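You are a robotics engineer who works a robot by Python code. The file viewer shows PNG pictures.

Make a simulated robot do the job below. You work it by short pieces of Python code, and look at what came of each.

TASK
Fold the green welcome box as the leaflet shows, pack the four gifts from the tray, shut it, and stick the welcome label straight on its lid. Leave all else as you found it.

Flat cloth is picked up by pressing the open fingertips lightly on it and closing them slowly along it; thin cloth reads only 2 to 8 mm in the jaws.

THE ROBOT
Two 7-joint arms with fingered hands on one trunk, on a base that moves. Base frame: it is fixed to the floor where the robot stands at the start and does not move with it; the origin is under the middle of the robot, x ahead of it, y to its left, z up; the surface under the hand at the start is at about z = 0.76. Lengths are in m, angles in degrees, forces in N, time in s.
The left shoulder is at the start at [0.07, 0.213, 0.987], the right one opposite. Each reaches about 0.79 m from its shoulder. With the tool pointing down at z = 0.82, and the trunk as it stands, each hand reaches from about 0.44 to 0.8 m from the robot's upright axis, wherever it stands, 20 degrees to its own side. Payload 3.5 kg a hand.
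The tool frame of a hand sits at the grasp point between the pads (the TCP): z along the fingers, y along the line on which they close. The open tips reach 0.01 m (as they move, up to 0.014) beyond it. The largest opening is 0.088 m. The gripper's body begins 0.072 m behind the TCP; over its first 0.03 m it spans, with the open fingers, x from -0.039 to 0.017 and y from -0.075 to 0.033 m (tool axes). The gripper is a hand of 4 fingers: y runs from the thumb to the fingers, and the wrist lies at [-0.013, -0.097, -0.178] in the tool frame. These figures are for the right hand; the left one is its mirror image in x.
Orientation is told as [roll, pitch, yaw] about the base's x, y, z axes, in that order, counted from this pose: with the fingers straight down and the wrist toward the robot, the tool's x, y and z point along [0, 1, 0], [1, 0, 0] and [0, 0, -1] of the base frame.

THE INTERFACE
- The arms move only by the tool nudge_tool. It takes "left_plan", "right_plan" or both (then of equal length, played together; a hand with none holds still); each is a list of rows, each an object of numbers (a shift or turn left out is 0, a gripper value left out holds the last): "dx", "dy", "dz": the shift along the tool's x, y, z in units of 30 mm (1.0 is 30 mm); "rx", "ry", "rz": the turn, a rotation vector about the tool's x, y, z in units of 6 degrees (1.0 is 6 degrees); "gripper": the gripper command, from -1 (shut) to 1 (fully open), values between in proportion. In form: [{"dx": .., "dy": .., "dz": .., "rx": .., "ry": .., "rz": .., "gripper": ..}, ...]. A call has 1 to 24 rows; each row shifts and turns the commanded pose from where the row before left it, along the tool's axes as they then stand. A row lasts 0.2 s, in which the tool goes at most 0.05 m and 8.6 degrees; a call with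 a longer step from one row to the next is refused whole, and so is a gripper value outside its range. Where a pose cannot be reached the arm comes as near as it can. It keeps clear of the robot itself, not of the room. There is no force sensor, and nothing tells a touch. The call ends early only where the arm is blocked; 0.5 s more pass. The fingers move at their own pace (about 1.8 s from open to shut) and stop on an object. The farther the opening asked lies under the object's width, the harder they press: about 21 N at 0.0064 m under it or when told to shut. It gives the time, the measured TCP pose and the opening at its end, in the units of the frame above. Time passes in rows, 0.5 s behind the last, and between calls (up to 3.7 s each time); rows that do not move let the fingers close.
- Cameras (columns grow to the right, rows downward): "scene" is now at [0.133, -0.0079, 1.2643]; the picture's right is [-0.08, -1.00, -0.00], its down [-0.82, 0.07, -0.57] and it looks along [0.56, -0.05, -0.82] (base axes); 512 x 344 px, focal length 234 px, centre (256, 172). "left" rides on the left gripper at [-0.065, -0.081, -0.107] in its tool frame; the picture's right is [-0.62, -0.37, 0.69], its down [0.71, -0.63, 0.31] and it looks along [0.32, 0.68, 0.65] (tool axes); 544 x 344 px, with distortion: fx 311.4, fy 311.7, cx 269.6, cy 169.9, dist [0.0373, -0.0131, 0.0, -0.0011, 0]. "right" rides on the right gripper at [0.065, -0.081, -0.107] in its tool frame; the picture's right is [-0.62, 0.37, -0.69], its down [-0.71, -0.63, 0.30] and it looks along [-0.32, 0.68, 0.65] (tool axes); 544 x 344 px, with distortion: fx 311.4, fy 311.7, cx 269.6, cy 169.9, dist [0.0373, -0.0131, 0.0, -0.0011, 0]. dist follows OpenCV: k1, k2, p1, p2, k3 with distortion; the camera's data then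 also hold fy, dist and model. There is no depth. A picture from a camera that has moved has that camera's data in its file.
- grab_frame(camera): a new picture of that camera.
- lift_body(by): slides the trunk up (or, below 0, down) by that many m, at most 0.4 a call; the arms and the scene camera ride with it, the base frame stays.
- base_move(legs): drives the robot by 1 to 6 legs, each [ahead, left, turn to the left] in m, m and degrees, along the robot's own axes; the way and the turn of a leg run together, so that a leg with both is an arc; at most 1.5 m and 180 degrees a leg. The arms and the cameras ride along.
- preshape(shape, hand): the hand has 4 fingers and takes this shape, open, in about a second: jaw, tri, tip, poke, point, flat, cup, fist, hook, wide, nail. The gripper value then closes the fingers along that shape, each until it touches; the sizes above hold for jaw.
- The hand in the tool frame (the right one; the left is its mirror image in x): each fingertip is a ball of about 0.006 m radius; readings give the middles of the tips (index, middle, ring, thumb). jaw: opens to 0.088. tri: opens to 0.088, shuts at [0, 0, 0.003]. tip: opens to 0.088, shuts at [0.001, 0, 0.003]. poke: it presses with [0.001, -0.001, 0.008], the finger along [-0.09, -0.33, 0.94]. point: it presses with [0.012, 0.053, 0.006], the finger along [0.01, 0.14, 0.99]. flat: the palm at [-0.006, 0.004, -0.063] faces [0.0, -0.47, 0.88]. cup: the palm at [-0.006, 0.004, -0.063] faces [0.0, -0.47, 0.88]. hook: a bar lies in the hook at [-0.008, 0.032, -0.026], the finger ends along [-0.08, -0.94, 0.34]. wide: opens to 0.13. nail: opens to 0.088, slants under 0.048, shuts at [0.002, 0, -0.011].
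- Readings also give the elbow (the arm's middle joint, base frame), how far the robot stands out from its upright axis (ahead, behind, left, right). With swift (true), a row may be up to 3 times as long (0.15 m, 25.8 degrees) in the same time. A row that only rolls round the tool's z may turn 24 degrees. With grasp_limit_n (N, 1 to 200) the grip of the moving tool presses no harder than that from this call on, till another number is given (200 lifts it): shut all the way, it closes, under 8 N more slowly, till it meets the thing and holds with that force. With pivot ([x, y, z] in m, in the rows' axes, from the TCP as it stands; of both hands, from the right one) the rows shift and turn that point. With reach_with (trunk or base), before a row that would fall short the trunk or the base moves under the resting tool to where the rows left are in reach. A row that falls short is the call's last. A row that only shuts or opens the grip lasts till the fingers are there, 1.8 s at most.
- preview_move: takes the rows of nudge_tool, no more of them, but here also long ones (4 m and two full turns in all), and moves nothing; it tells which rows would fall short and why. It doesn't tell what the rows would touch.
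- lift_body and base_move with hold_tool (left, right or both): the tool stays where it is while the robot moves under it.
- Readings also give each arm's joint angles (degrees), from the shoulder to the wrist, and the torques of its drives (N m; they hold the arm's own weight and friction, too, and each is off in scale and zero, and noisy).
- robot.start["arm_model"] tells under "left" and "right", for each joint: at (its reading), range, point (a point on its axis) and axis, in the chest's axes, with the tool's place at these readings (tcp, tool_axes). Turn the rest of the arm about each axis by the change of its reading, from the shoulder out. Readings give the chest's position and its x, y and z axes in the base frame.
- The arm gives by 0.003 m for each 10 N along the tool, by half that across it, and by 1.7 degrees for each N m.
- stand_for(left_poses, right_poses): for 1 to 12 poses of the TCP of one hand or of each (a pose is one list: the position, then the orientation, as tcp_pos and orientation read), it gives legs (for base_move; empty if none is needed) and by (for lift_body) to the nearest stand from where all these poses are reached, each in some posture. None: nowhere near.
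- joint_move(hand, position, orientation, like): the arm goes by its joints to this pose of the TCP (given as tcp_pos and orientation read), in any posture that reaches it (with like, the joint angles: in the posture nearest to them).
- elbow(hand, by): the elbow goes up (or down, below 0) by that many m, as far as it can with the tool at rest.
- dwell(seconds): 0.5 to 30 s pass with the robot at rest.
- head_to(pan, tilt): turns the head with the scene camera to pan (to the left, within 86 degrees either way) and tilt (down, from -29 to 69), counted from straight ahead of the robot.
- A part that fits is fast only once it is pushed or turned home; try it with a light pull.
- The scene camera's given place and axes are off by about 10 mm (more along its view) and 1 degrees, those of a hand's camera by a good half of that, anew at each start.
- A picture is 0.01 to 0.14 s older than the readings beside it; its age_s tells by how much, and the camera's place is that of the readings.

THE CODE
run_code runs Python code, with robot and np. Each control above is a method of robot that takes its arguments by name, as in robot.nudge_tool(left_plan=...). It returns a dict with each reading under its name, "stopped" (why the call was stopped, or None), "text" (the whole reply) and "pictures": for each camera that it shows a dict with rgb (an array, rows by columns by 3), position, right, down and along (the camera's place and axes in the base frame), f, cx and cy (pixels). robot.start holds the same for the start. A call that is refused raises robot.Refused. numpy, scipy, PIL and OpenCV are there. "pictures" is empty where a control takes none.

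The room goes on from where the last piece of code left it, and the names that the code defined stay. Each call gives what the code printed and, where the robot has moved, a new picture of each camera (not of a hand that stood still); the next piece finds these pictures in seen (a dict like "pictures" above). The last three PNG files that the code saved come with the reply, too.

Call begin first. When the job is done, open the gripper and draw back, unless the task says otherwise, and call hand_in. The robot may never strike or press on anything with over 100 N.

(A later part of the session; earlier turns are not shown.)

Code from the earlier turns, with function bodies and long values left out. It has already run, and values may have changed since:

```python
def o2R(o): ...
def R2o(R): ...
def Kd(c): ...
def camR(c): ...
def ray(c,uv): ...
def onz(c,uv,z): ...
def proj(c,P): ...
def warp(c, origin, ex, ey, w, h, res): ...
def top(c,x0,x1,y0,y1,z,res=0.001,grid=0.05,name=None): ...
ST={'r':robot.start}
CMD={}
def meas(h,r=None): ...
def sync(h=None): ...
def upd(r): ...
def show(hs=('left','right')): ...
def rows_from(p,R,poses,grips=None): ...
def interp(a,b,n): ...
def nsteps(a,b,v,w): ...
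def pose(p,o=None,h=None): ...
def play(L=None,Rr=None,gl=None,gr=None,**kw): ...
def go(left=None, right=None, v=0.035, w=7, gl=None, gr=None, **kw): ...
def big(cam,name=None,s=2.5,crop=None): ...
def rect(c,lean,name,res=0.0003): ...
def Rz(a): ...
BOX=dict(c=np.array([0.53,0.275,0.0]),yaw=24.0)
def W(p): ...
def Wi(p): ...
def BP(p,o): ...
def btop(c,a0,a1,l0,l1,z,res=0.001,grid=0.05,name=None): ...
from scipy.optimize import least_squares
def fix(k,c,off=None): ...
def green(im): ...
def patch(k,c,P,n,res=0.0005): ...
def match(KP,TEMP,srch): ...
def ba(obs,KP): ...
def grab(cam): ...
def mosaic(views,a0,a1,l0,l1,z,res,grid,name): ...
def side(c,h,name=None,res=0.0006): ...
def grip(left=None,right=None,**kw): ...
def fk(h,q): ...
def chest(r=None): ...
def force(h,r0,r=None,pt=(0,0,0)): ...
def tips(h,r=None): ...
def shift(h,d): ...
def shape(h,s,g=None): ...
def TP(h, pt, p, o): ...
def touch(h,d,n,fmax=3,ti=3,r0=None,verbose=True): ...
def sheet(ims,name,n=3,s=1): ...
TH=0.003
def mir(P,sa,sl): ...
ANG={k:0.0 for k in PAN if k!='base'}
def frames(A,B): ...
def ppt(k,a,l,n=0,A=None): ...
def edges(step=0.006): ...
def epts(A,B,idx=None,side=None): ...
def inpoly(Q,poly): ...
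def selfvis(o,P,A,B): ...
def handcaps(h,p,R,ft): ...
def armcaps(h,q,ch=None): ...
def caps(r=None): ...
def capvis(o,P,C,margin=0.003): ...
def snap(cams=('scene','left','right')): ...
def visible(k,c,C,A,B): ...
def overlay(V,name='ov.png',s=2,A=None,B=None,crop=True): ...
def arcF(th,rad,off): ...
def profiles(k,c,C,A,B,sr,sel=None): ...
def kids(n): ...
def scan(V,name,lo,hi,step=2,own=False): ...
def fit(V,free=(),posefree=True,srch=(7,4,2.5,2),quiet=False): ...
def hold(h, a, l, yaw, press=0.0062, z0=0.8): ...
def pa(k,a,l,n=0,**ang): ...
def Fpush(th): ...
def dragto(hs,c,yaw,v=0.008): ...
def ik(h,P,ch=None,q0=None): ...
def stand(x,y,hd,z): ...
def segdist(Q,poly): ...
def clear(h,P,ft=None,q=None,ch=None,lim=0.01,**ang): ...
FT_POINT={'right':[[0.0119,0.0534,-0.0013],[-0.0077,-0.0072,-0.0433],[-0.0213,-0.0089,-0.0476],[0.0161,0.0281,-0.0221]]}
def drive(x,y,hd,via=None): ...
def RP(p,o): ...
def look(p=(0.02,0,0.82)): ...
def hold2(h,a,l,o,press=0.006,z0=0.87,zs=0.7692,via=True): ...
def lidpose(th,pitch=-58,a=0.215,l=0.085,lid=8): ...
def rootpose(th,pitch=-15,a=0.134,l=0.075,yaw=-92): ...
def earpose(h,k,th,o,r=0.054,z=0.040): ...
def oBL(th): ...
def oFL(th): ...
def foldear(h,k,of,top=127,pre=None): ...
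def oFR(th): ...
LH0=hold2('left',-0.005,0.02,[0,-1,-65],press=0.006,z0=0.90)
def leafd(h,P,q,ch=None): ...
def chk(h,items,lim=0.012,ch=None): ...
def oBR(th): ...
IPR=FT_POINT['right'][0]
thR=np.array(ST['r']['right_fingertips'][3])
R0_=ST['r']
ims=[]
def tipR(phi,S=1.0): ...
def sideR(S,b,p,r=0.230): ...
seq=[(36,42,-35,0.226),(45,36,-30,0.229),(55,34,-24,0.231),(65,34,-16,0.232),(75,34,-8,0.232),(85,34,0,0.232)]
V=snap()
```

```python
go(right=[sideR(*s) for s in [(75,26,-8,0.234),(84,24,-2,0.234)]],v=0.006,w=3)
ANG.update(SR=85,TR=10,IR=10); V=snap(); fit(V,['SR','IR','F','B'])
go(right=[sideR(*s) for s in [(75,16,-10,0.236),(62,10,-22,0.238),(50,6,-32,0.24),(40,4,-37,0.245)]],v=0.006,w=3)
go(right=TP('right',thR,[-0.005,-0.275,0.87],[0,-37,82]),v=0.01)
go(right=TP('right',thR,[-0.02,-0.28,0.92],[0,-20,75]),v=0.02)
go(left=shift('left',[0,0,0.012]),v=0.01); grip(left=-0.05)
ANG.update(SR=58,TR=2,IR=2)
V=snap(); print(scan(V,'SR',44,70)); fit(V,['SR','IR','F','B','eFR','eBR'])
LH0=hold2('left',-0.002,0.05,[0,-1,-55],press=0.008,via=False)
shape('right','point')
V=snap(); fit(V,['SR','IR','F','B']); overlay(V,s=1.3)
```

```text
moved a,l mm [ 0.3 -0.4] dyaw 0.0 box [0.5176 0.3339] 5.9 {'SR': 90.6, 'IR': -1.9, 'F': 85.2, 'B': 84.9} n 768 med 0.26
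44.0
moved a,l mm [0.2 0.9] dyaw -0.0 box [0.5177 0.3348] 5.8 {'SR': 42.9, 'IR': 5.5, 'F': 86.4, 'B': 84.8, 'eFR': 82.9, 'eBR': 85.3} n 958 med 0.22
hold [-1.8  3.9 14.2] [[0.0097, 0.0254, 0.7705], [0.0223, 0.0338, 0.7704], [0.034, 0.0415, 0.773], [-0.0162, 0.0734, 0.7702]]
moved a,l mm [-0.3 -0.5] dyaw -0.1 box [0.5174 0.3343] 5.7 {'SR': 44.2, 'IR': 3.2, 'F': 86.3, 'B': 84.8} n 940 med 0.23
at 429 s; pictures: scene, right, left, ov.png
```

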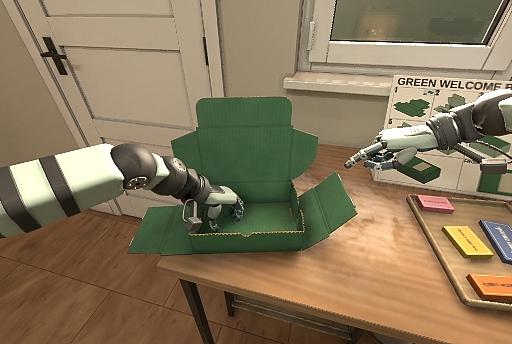

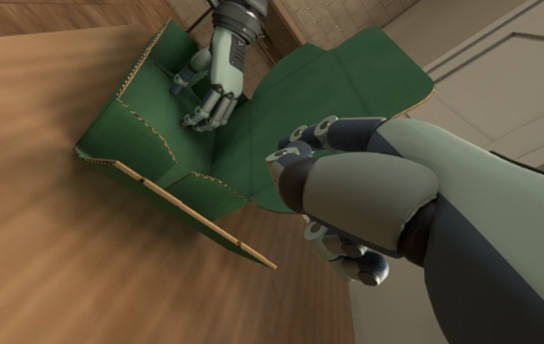

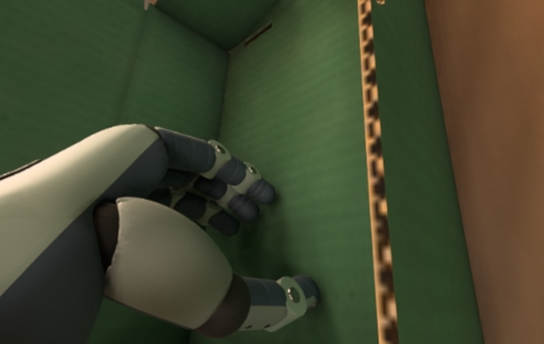

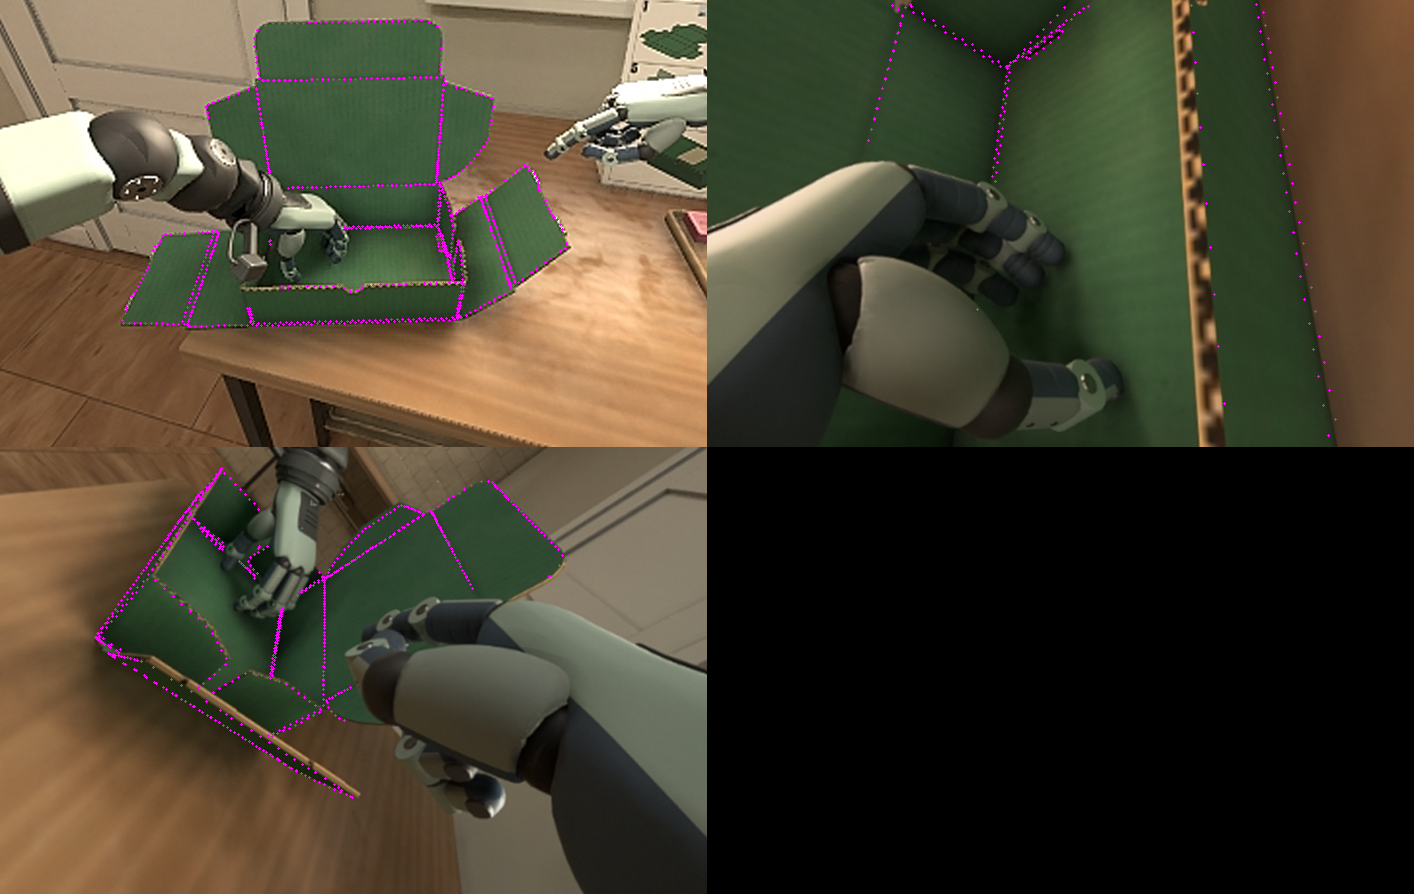

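```python
upd(robot.dwell(seconds=1)); print(ST['r']['right_fingertips'])
def rollP(h,S,phi,p,r=0.240,a=-0.005,yaw=80):
    n='L' if h=='left' else 'R'; s=1 if h=='left' else -1
    ang={'S'+n:S,'T'+n:phi/2,'I'+n:phi/2}
    return TP(h,FT_POINT[h][0],pa('I'+n,a,s*r,-0.0078,**ang),[0,p,-s*yaw]),ang
seqR=[(36,0,-35),(46,10,-32),(60,20,-26),(75,20,-20),(88,22,-14),(90,45,-8),(90,70,0),(88,90,8),(85,110,16),(82,125,22)]
chk('right',[rollP('right',*s) for s in seqR])
```

```text
[[0.0118, 0.0522, 0.0007], [-0.008, -0.0058, -0.0478], [-0.0211, -0.0078, -0.0518], [0.0153, 0.0261, -0.0229]]
{'SR': 36, 'TR': 0.0, 'IR': 0.0} [ 103.   60.   71.   70.   22.  -68. -112.] 0.0 {'IR': ('i2', 2)} leaf 102
{'SR': 46, 'TR': 5.0, 'IR': 5.0} [ 109.   58.   70.   73.   27.  -65. -111.] 0.0 {'IR': ('i2', 1)} leaf 107
{'SR': 60, 'TR': 10.0, 'IR': 10.0} [ 116.   54.   68.   76.   33.  -60. -108.] 0.0 {'IR': ('i2', 0)} leaf 117
{'SR': 75, 'TR': 10.0, 'IR': 10.0} [ 121.   49.   67.   77.   37.  -57. -106.] 0.0 {'IR': ('i2', 0)} leaf 127
{'SR': 88, 'TR': 11.0, 'IR': 11.0} [ 124.   43.   65.   77.   40.  -54. -104.] 0.0 {'IR': ('i2', 0)} leaf 139
{'SR': 90, 'TR': 22.5, 'IR': 22.5} [ 126.   37.   64.   76.   43.  -53. -102.] 0.0 {'IR': ('i2', -1)} leaf 155
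{'SR': 90, 'TR': 35.0, 'IR': 35.0} [ 128.   29.   60.   74.   46.  -52. -102.] 0.0 {'IR': ('i2', -2)} leaf 176
{'SR': 88, 'TR': 45.0, 'IR': 45.0} [ 130.   22.   55.   71.   50.  -54. -103.] 0.0 {'IR': ('i2', -2)} leaf 194
{'SR': 85, 'TR': 55.0, 'IR': 55.0} [ 131.   14.   49.   67.   52.  -57. -104.] 0.0 {'IR': ('i2', -2)} leaf 210
{'SR': 82, 'TR': 62.5, 'IR': 62.5} [ 132.    9.   44.   64.   54.  -59. -106.] 0.0 {'IR': ('i2', -2)} leaf 222
at 430 s; pictures: scene
```

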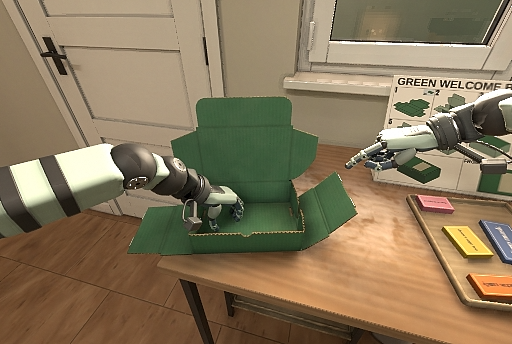

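```python
go(right=[TP('right',IPR,[-0.005,-0.255,0.875],[0,-35,80]),TP('right',IPR,[-0.005,-0.245,0.835],[0,-35,80]),rollP('right',*seqR[0])[0]],v=0.015)
go(right=[rollP('right',*s)[0] for s in seqR[1:7]],v=0.007,w=3)
ANG.update(SR=90,TR=35,IR=35)
V=snap(); fit(V,['SR','IR'],posefree=False); fit(V,['SR','IR','TR','F','B']); overlay(V,s=1.3)
```

```text
moved a,l mm [ 0. -0.] dyaw -0.0 box [0.5174 0.3343] 5.7 {'SR': 89.7, 'IR': 34.2} n 615 med 0.30
moved a,l mm [ 0.1 -1. ] dyaw 0.1 box [0.5177 0.3333] 5.8 {'SR': 90.8, 'IR': 34.9, 'TR': 33.1, 'F': 86.1, 'B': 84.7} n 618 med 0.28
at 440 s; pictures: scene, right, ov.png
```

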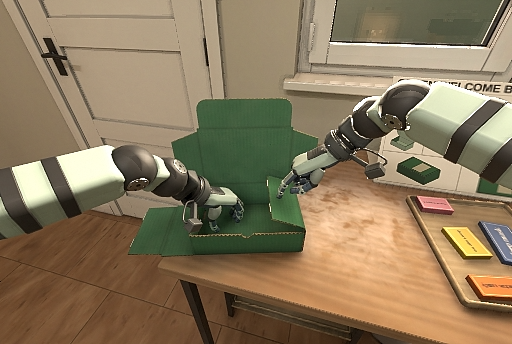

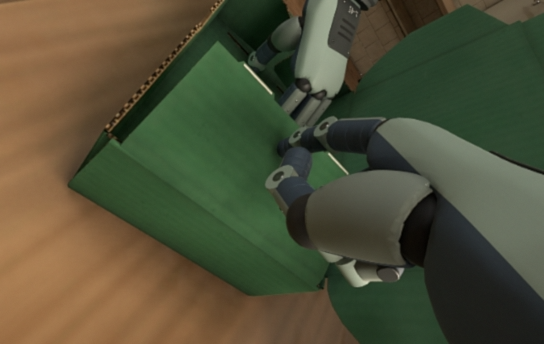

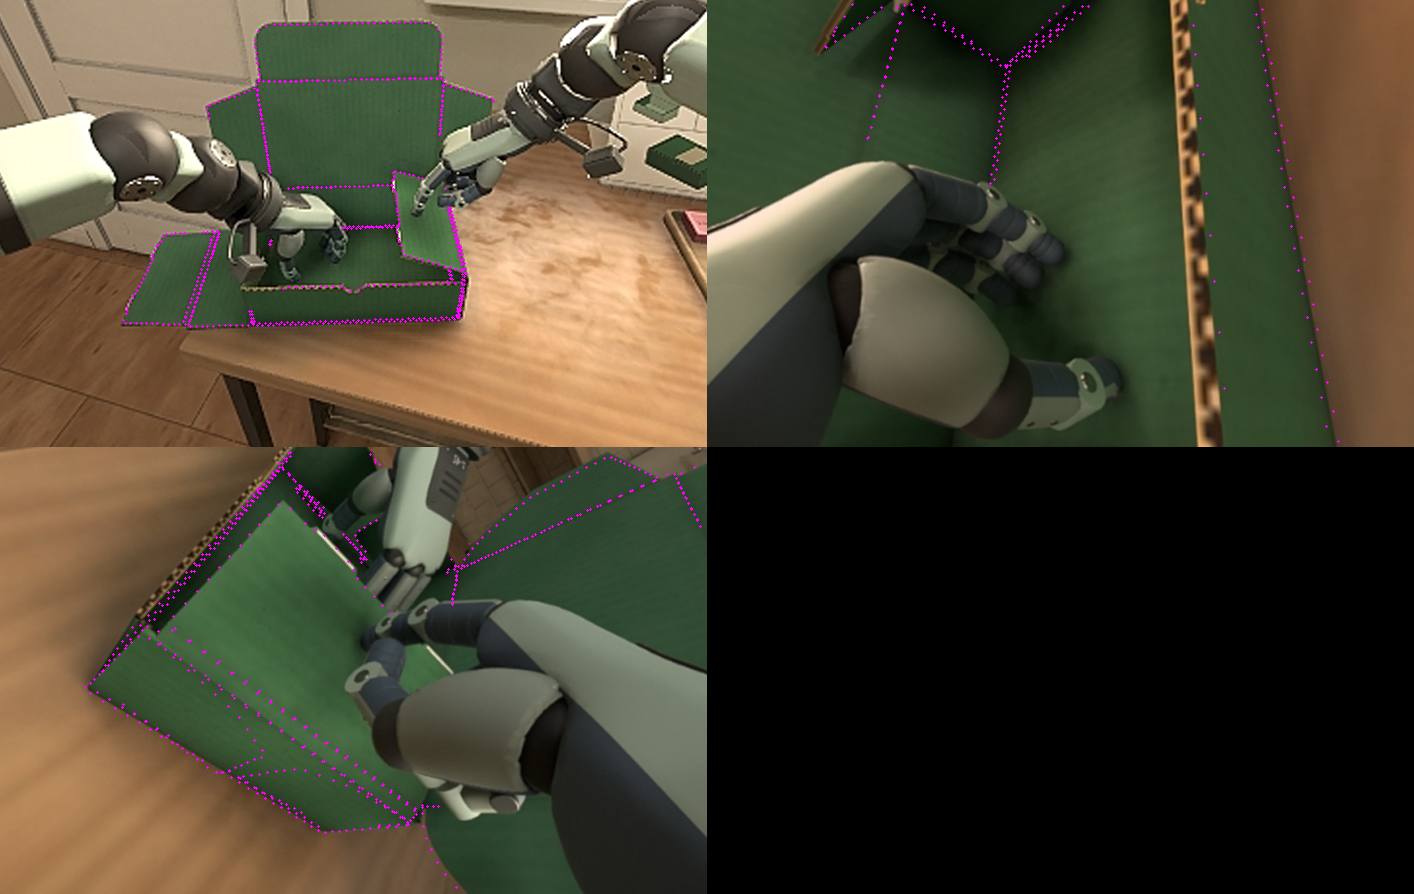

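```python
go(right=[rollP('right',*s)[0] for s in [(90,82,5),(90,95,10)]],v=0.006,w=3)
ANG.update(SR=90,TR=47,IR=47)
V=snap(); fit(V,['SR','IR','TR','F','B']); overlay(V,'a.png',s=1.0); print(tips('right'))
shape('right','jaw'); upd(robot.dwell(seconds=1))
V=snap(); fit(V,['SR','IR','TR','F','B']); overlay(V,s=1.3); print(tips('right'),ST['r']['right_fingertips'])
```

```text
moved a,l mm [-0.3  1.5] dyaw -0.3 box [0.5172 0.3347] 5.5 {'SR': 91.9, 'IR': 56.3, 'TR': 35.8, 'F': 86.4, 'B': 84.3} n 543 med 0.27
[[-0.0029 -0.0641  0.8377]
 [ 0.0085 -0.1163  0.8948]
 [ 0.0212 -0.1197  0.8991]
 [-0.01   -0.0856  0.8649]]
moved a,l mm [-0.  -0.2] dyaw -0.1 box [0.5172 0.3345] 5.5 {'SR': 89.6, 'IR': -43.6, 'TR': 134.7, 'F': 86.3, 'B': 84.2} n 555 med 0.27
[[ 0.0031 -0.0682  0.8368]
 [ 0.017  -0.0671  0.8349]
 [ 0.0313 -0.0712  0.8394]
 [-0.0084 -0.1655  0.8542]] [[0.0047, 0.0489, 0.0024], [-0.0088, 0.0525, 0.0037], [-0.0236, 0.0501, -0.0004], [0.0002, -0.0505, 0.0017]]
at 443 s; pictures: scene, right, a.png, ov.png
```

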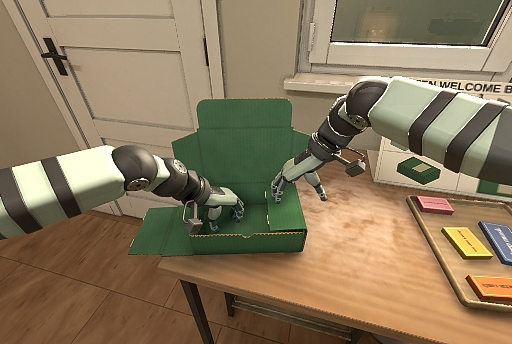

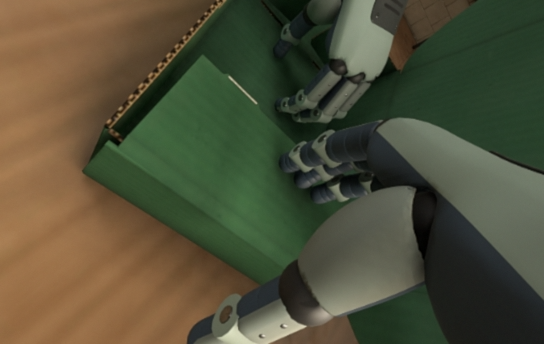

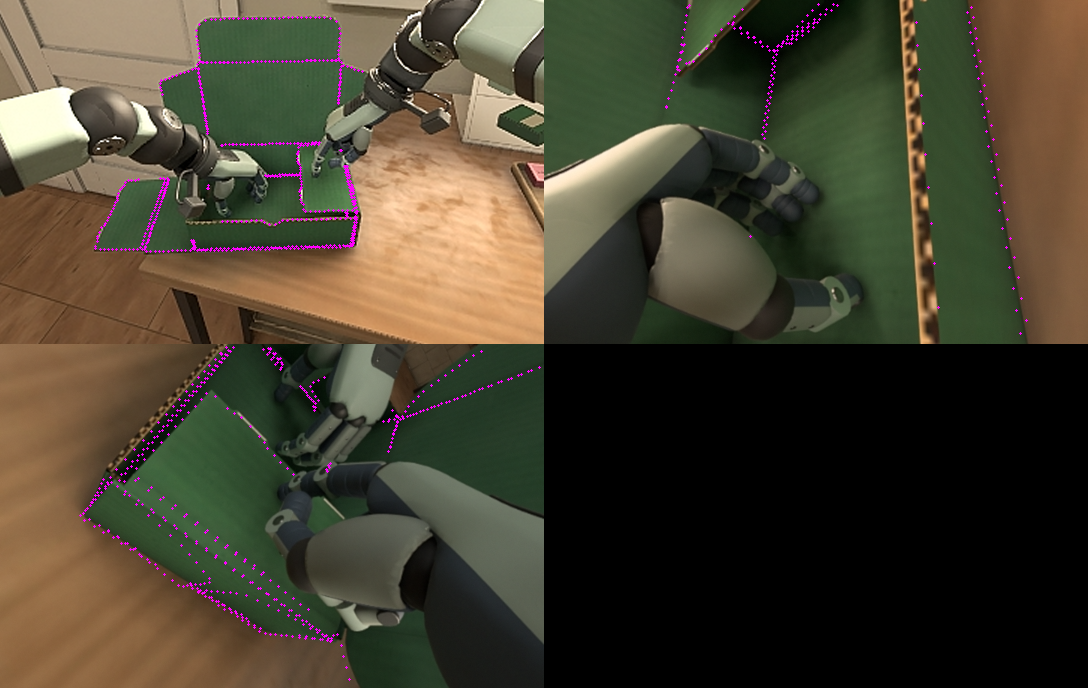

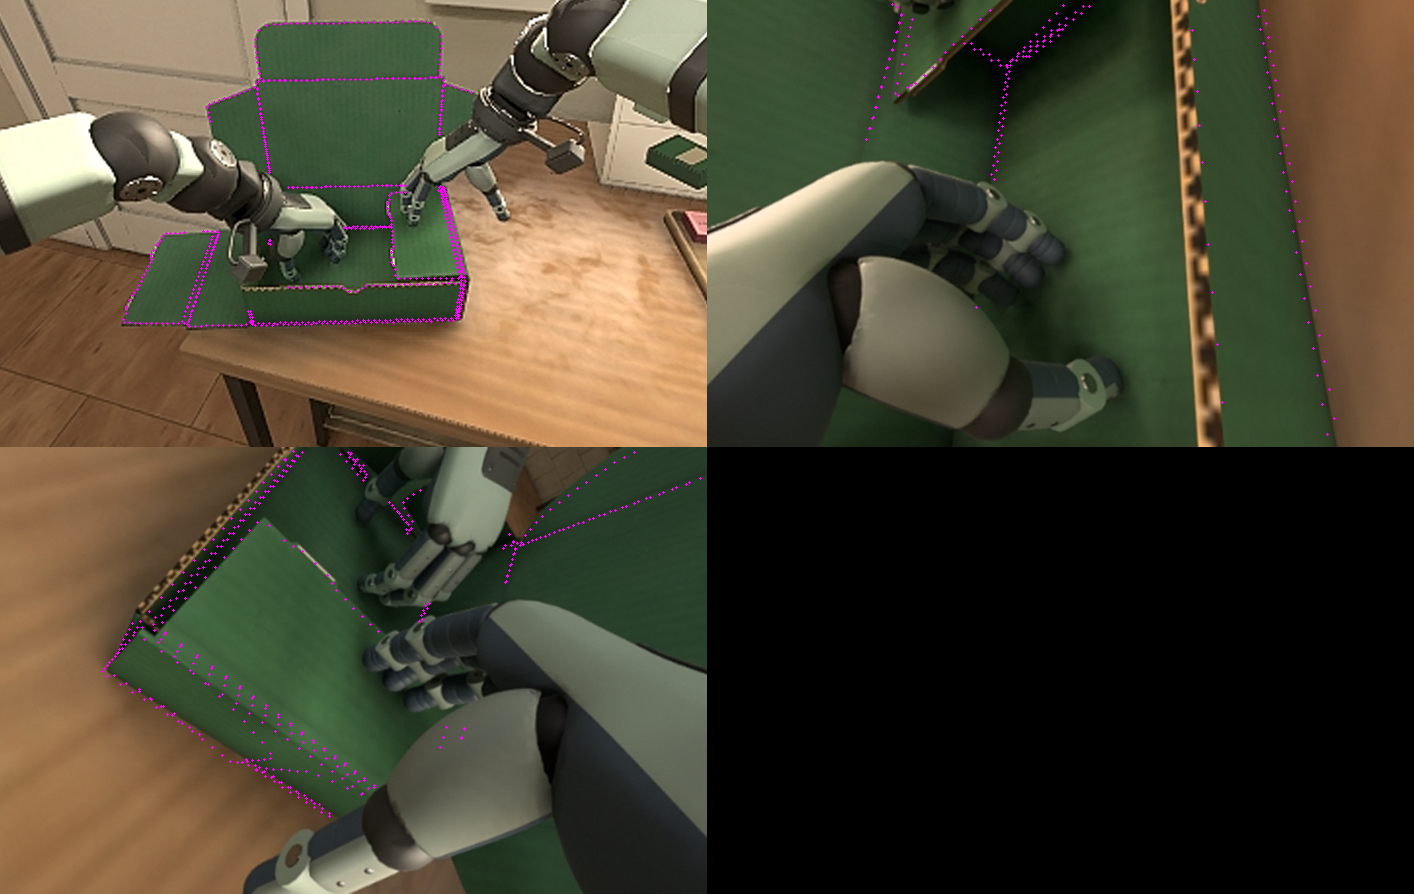

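```python
def fit(V,free=(),posefree=True,srch=(7,4,2.5,2),quiet=False):
    names=list(free); c0=BOX['c'].copy(); y0=BOX['yaw']
    def unpack(x):
        A=dict(ANG); A.update(zip(names,x[3:])); return A,dict(c=c0+[x[0]/1000,x[1]/1000,0],yaw=y0+x[2])
    x=np.r_[0,0,0,[ANG[n] for n in names]]; x00=x.copy()
    for sr in srch:
        A,B=unpack(x); obs=[]
        for k,c,C in V:
            pr=profiles(k,c,C,A,B,sr*(1 if k=='scene' else 1.6))
            if not pr: continue
            idx,sg,uv,n,g,d2,tl=pr
            sc=g*np.exp(-d2**2/(2*(d2[-1]*0.9)**2)); j=sc.argmax(1); gm=g[np.arange(len(j)),j]
            good=(gm>0.09)&(j>0)&(j<len(d2)-1)
            obs.append((c,idx[good],sg[good],(uv+n*d2[j][:,None])[good],n[good],np.minimum(gm[good],0.5)/0.5*(1 if k=='scene' else 0.6)))
        def res(x):
            A,B=unpack(x); tie=[np.full(12,(A['T'+s]-A['I'+s])*0.04) for s in 'LR']
            out=[(x[:3])*(0.01 if posefree else 100),(x[3:]-x00[3:])*0.02]+tie; Pa,_,Na=epts(A,B)
            for c,idx,sg,u,n,w in obs:
                if len(idx): out.append(((proj(c,Pa[idx]+Na[idx]*(TH/2*sg)[:,None])-u)*n).sum(1)*w)
            return np.concatenate(out)
        s=least_squares(res,x,loss='cauchy',f_scale=max(0.6,sr/4),max_nfev=15); x=s.x
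    A,B=unpack(x); d=Wi(B['c']); ANG.update(A); BOX.update(B)
    if not quiet: print('moved a,l mm',(d[:2]*1000).round(1),'dyaw %.1f'%x[2],'box',BOX['c'][:2],'%.1f'%BOX['yaw'],{n:round(float(ANG[n]),1) for n in names},'n',len(s.fun),'med %.2f'%np.median(np.abs(s.fun)))
ANG.update(SR=90,TR=46,IR=46); fit(V,['SR','TR','IR'])
def span(h,pf,pt,yaw=88,a=-0.008):
    # fingers' tips at pf=(l,z), thumb tip at pt; gives pose and grip value
    s=1 if h=='left' else -1; pf=np.array(pf);pt=np.array(pt); d=pf-pt; L=np.linalg.norm(d)
    pitch=-np.degrees(np.arctan2(d[1],-s*d[0])); m=(pf+pt)/2
    return TP(h,[0,0,0.0028],[a,m[0],m[1]],[0,pitch,-s*yaw]),float(np.clip((L-0.0562)/0.044,-1,1))
def flaptip(h,psi,r=0.043):
    n='L' if h=='left' else 'R'; s=1 if h=='left' else -1
    return pa('I'+n,0,s*(0.1918+r),-0.0078,**{'S'+n:90,'T'+n:(90+psi)/2,'I'+n:(90+psi)/2})[1:]
def playspan(h,items,rep=2):
    P=[];G=[];a=CMD[h]
    for p,g in items:
        n=max(rep,nsteps(a,p,0.008,4)); P+=interp(a,p,n); G+=[g]+[None]*(n-1); a=p
    return play(P,None,G,None) if h=='left' else play(None,P,None,G)
f0=flaptip('right',4); print(f0)
items=[span('right',f0,pt,y) for pt,y in [((-0.158,0.846),82),((-0.150,0.838),84),((-0.142,0.831),86),((-0.134,0.826),87),((-0.127,0.823),88)]]
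items+=[span('right',flaptip('right',20),(-0.124,0.819)),span('right',flaptip('right',38),(-0.124,0.812))]
print([round(g,2) for p,g in items])
playspan('right',items)
ANG.update(SR=90,TR=63,IR=63)
V=snap(); fit(V,['SR','IR','TR','F','B']); overlay(V,s=1.3); print(tips('right'),ST['r']['right_finger_gap'])
```

```text
moved a,l mm [-0.   0.2] dyaw -0.0 box [0.5172 0.3347] 5.4 {'SR': 89.6, 'TR': 50.3, 'IR': 48.7} n 568 med 0.24
[-0.0676  0.8399]
[0.78, 0.6, 0.43, 0.26, 0.13, 0.02, -0.08]
moved a,l mm [ 0.1 -1. ] dyaw 0.4 box [0.5174 0.3338] 5.8 {'SR': 92.3, 'IR': 63.6, 'TR': 63.3, 'F': 85.8, 'B': 84.6} n 597 med 0.20
[[-0.0132 -0.0752  0.814 ]
 [ 0.0002 -0.0742  0.8138]
 [ 0.015  -0.0773  0.8175]
 [-0.0106 -0.1192  0.8134]] 0.0354
at 448 s; pictures: scene, right, ov.png
```

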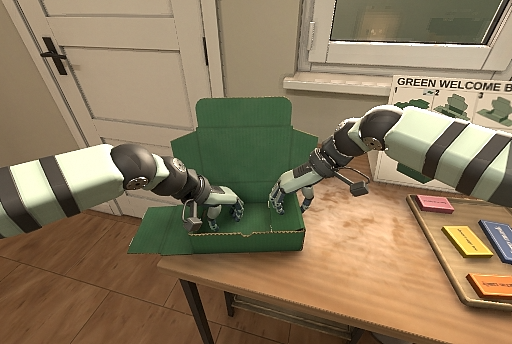

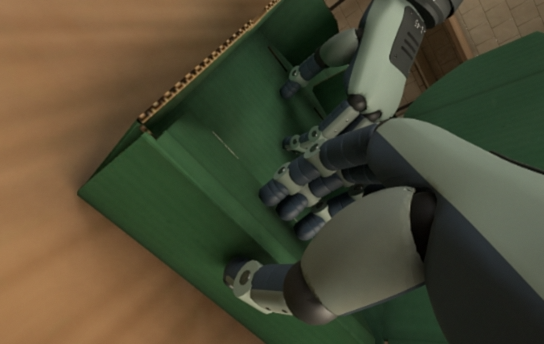

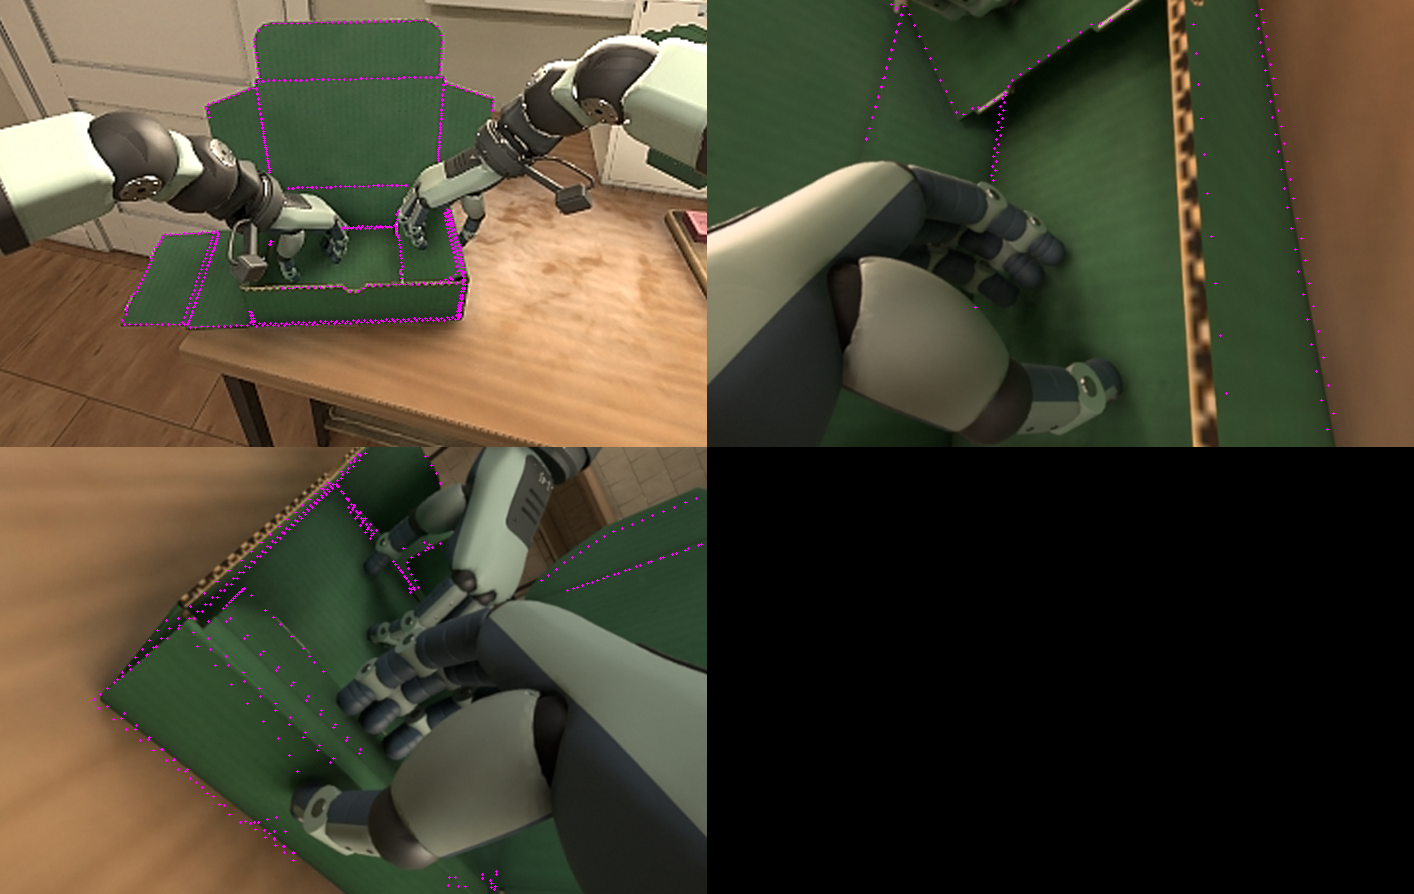

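```python
items=[span('right',flaptip('right',50),(-0.1255,0.806)),span('right',flaptip('right',61),(-0.1255,0.799)),span('right',flaptip('right',71),(-0.1255,0.794))]
print([round(g,2) for p,g in items])
playspan('right',items,rep=3)
ANG.update(SR=90,TR=80,IR=80)
V=snap(); fit(V,['SR','IR','TR','F','B']); overlay(V,s=1.3); print(tips('right'),ST['r']['right_finger_gap'])
```

```text
[-0.15, -0.28, -0.42]
moved a,l mm [-1.1  0.2] dyaw -0.1 box [0.5163 0.3339] 5.7 {'SR': 93.0, 'IR': 77.7, 'TR': 80.7, 'F': 85.8, 'B': 84.9} n 569 med 0.22
[[-0.011  -0.0901  0.7952]
 [ 0.0029 -0.0889  0.7958]
 [ 0.0175 -0.0892  0.7979]
 [-0.0065 -0.1195  0.798 ]] 0.0247
at 450 s; pictures: scene, right, ov.png
```

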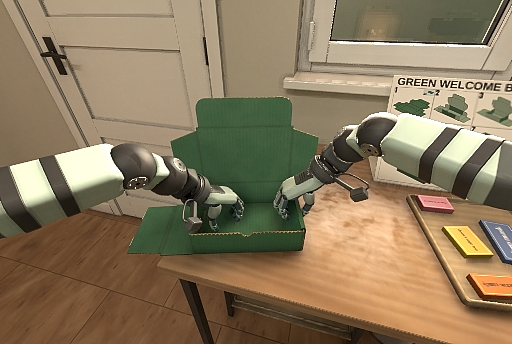

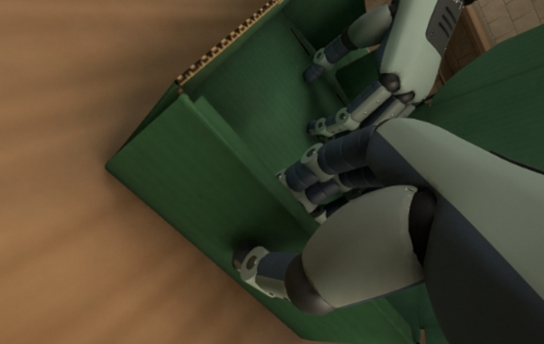

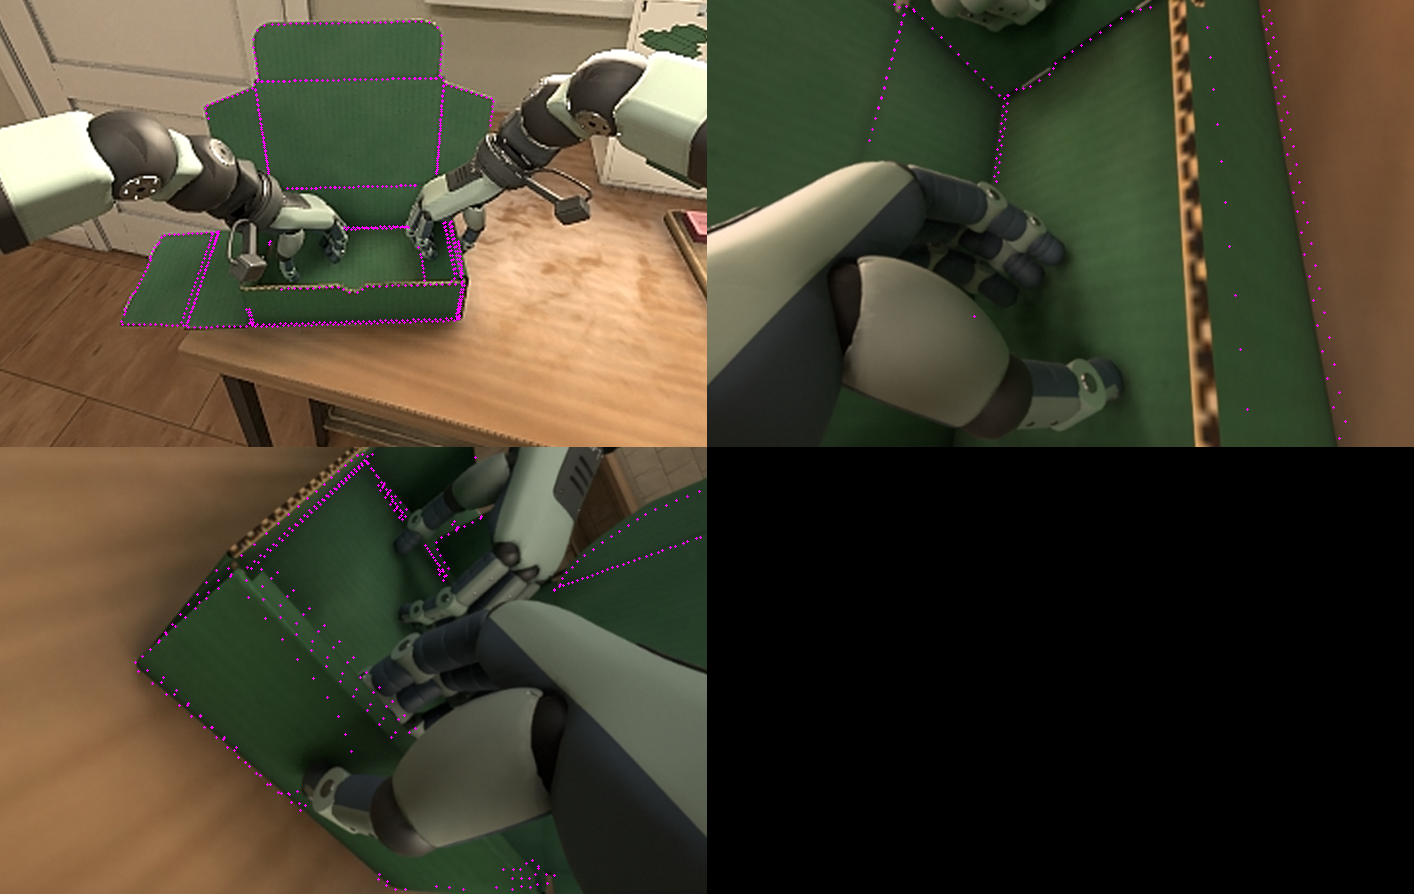

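```python
items=[span('right',(-0.0940,0.790),(-0.1245,0.791)),span('right',(-0.0995,0.787),(-0.1240,0.787)),span('right',(-0.1040,0.786),(-0.1225,0.786))]
print([round(g,2) for p,g in items])
ims=[]
for it in items:
    playspan('right',[it],rep=3); print(tips('right')[[1,3]],ST['r']['right_finger_gap']); ims.append(grab('left')['rgb'][0:130,180:400])
grip(right=-1); print(tips('right')[[1,3]],ST['r']['right_finger_gap']); ims.append(grab('left')['rgb'][0:130,180:400])
ANG.update(SR=90,TR=88,IR=88)
V=snap(); fit(V,['SR','IR','TR','F','B']); overlay(V,s=1.3); sheet(ims,'a.png',2,3)
```

```text
[-0.58, -0.72, -0.86]
[[ 0.0031 -0.0882  0.795 ]
 [-0.0066 -0.1192  0.797 ]] 0.0214
[[ 0.0025 -0.0905  0.7959]
 [-0.0064 -0.12    0.7954]] 0.0199
[[ 0.0025 -0.0906  0.796 ]
 [-0.0064 -0.1201  0.7954]] 0.0199
[[ 0.0025 -0.0906  0.796 ]
 [-0.0064 -0.1201  0.7954]] 0.0199
moved a,l mm [ 1.2 -0.3] dyaw 0.3 box [0.5175 0.3338] 6.0 {'SR': 91.7, 'IR': 81.1, 'TR': 81.3, 'F': 86.0, 'B': 85.2} n 588 med 0.24
at 454 s; pictures: scene, right, ov.png, a.png
```

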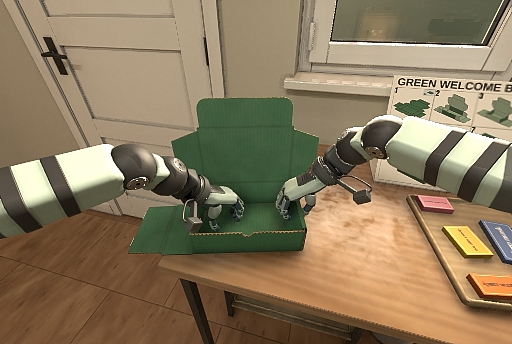

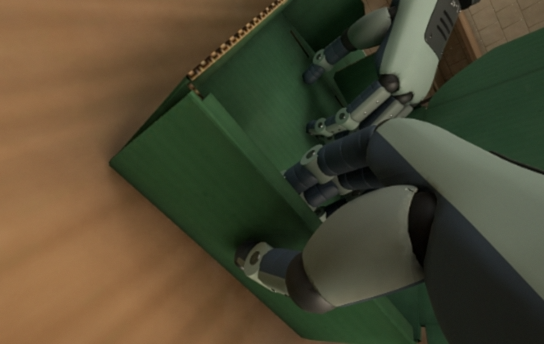

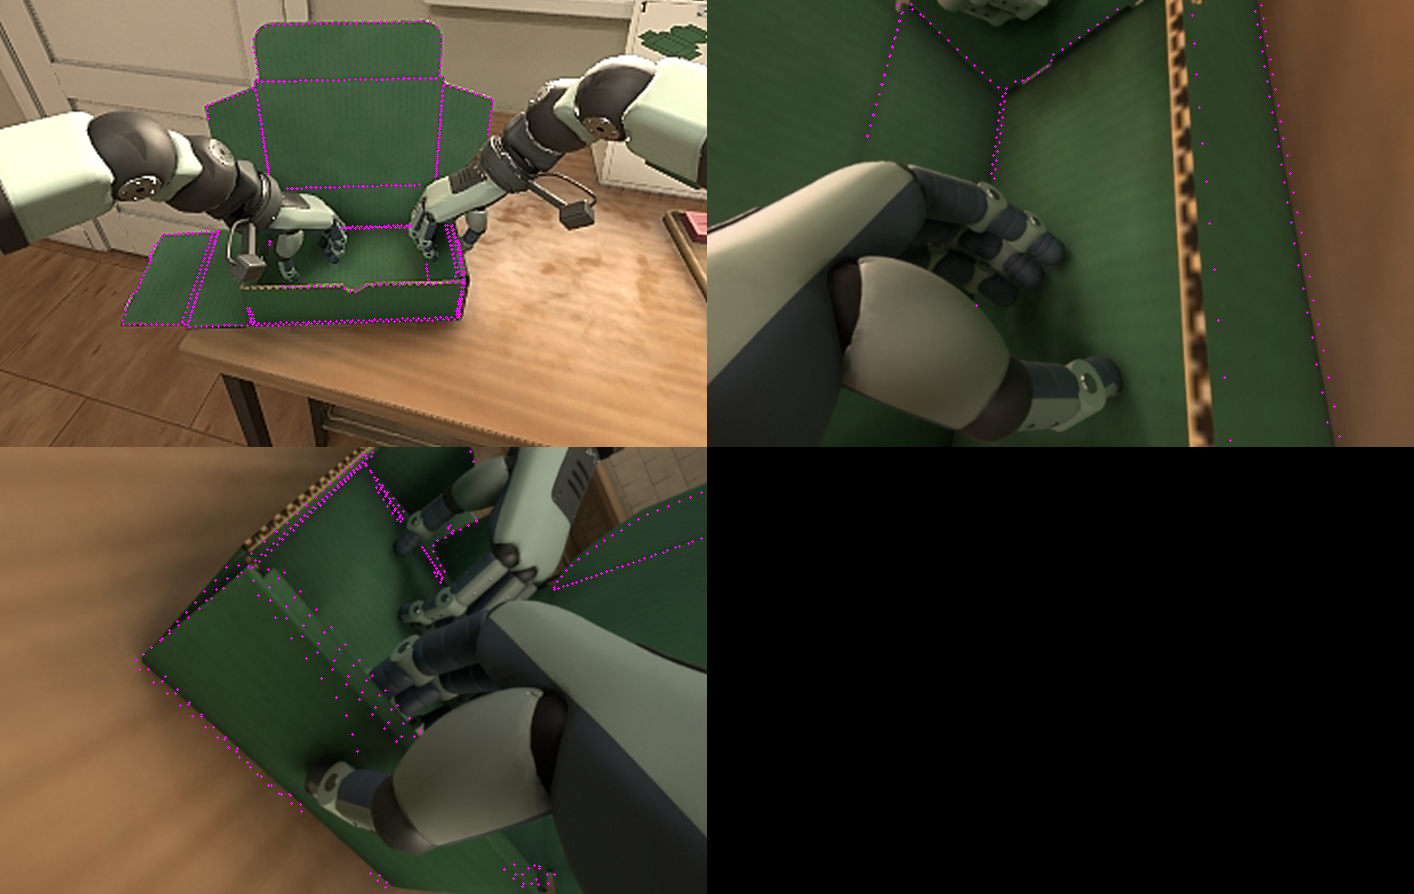

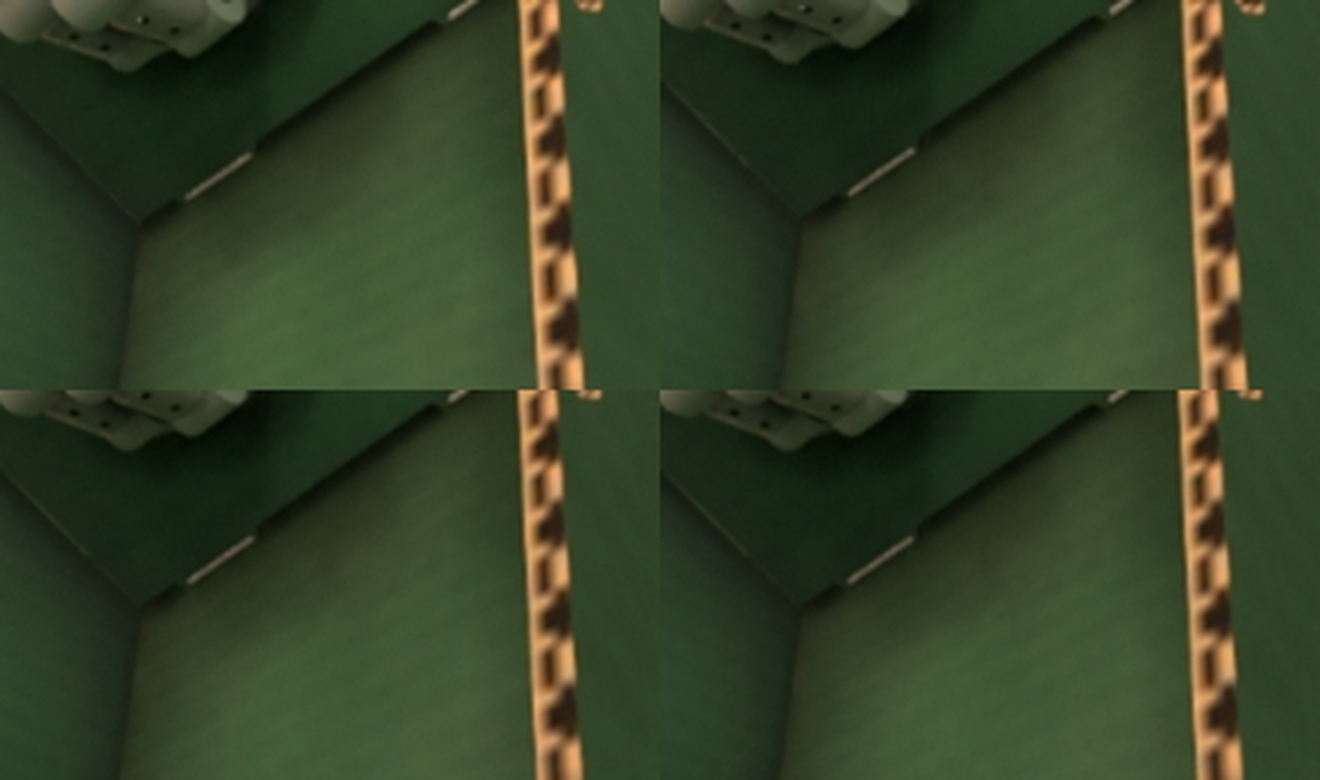

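```python
show(['right']); ims=[]
for dz in (0.004,0.004,0.003,0.002):
    go(right=shift('right',[0,0,dz]),v=0.002); print(Wi(CMD['right'][0]),Wi(meas('right')[0]),tips('right')[[1,3]].tolist(),ST['r']['right_finger_gap']); ims.append(grab('left')['rgb'][0:130,180:400])
sheet(ims,'a.png',2,3)
```

```text
right p [0.5203 0.2263 0.7971] o [-0.9, -0.6, 94.3] gap 0.0199 err [0.0007 0.0059 0.0083] rerr [ 0.7 -0.9  0.6] q [122.0, 29.7, 59.2, 78.8, 39.9, -49.1, -107.0]
[-0.0097 -0.113   0.7928] [-0.0081 -0.1072  0.7981] [[0.0015290140224738687, -0.09067186066723135, 0.7962286650667697], [-0.008243654088002345, -0.1195093959442535, 0.7978165936385212]] 0.0193
[-0.0097 -0.113   0.7968] [-0.0082 -0.1075  0.7985] [[0.001448874716260984, -0.09099636227708165, 0.7965674833235996], [-0.008418005406812156, -0.11979716453933315, 0.7982373532848821]] 0.0193
[-0.0097 -0.113   0.7998] [-0.0093 -0.1091  0.799 ] [[0.0019006274940040362, -0.093635606665277, 0.7973186776027624], [-0.009470202457233887, -0.12139562962984499, 0.7988003493702904]] 0.0185
[-0.0097 -0.113   0.8018] [-0.0096 -0.1093  0.7993] [[0.0015814209738754443, -0.0938032586784095, 0.7976186776027624], [-0.009868096791388049, -0.12096054500593369, 0.7976001771220839]] 0.0184
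at 457 s; pictures: scene, a.png
```

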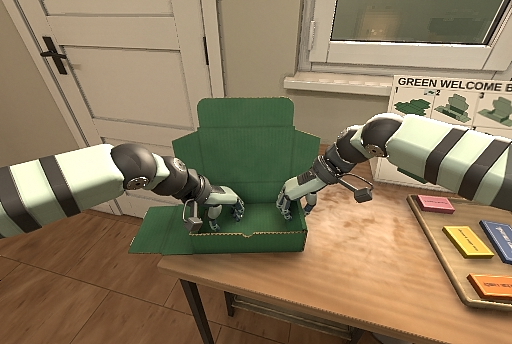

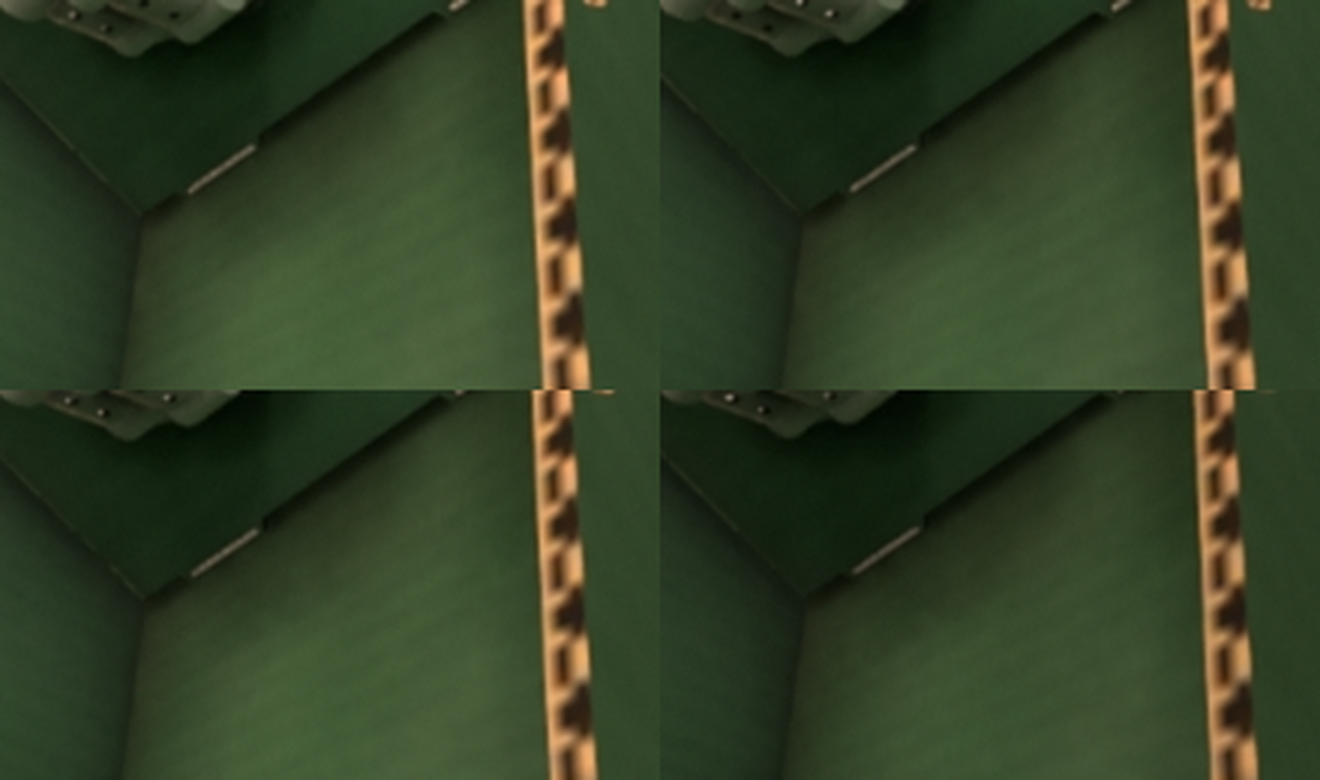

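```python
P,g=span('right',(-0.0840,0.799),(-0.1245,0.799)); playspan('right',[(P,g)],rep=5); print(g,ST['r']['right_finger_gap'])
ims=[grab('left')['rgb'][0:130,180:400]]; R0_=ST['r']
for z in (0.790,0.784,0.779):
    go(right=span('right',(-0.0835,z),(-0.124,z))[0],v=0.003); print(z,tips('right')[[1,3]].round(4).tolist(),ST['r']['right_finger_gap'],force('right',R0_).round(1))
ims.append(grab('left')['rgb'][0:130,180:400]); grab('right'); big('right',s=2)
```

```text
-0.356818181818182 0.033
0.79 [[0.0027, -0.0831, 0.7881], [-0.0087, -0.1212, 0.7887]] 0.0262 [0.  0.5 1.7]
0.784 [[0.0035, -0.082, 0.7818], [-0.0071, -0.1232, 0.7835]] 0.03 [0.8 0.7 0.4]
0.779 [[0.0011, -0.0836, 0.7764], [-0.0089, -0.1243, 0.7784]] 0.0299 [0.9 1.5 1.8]
at 462 s; pictures: scene, right, right_big.png
```

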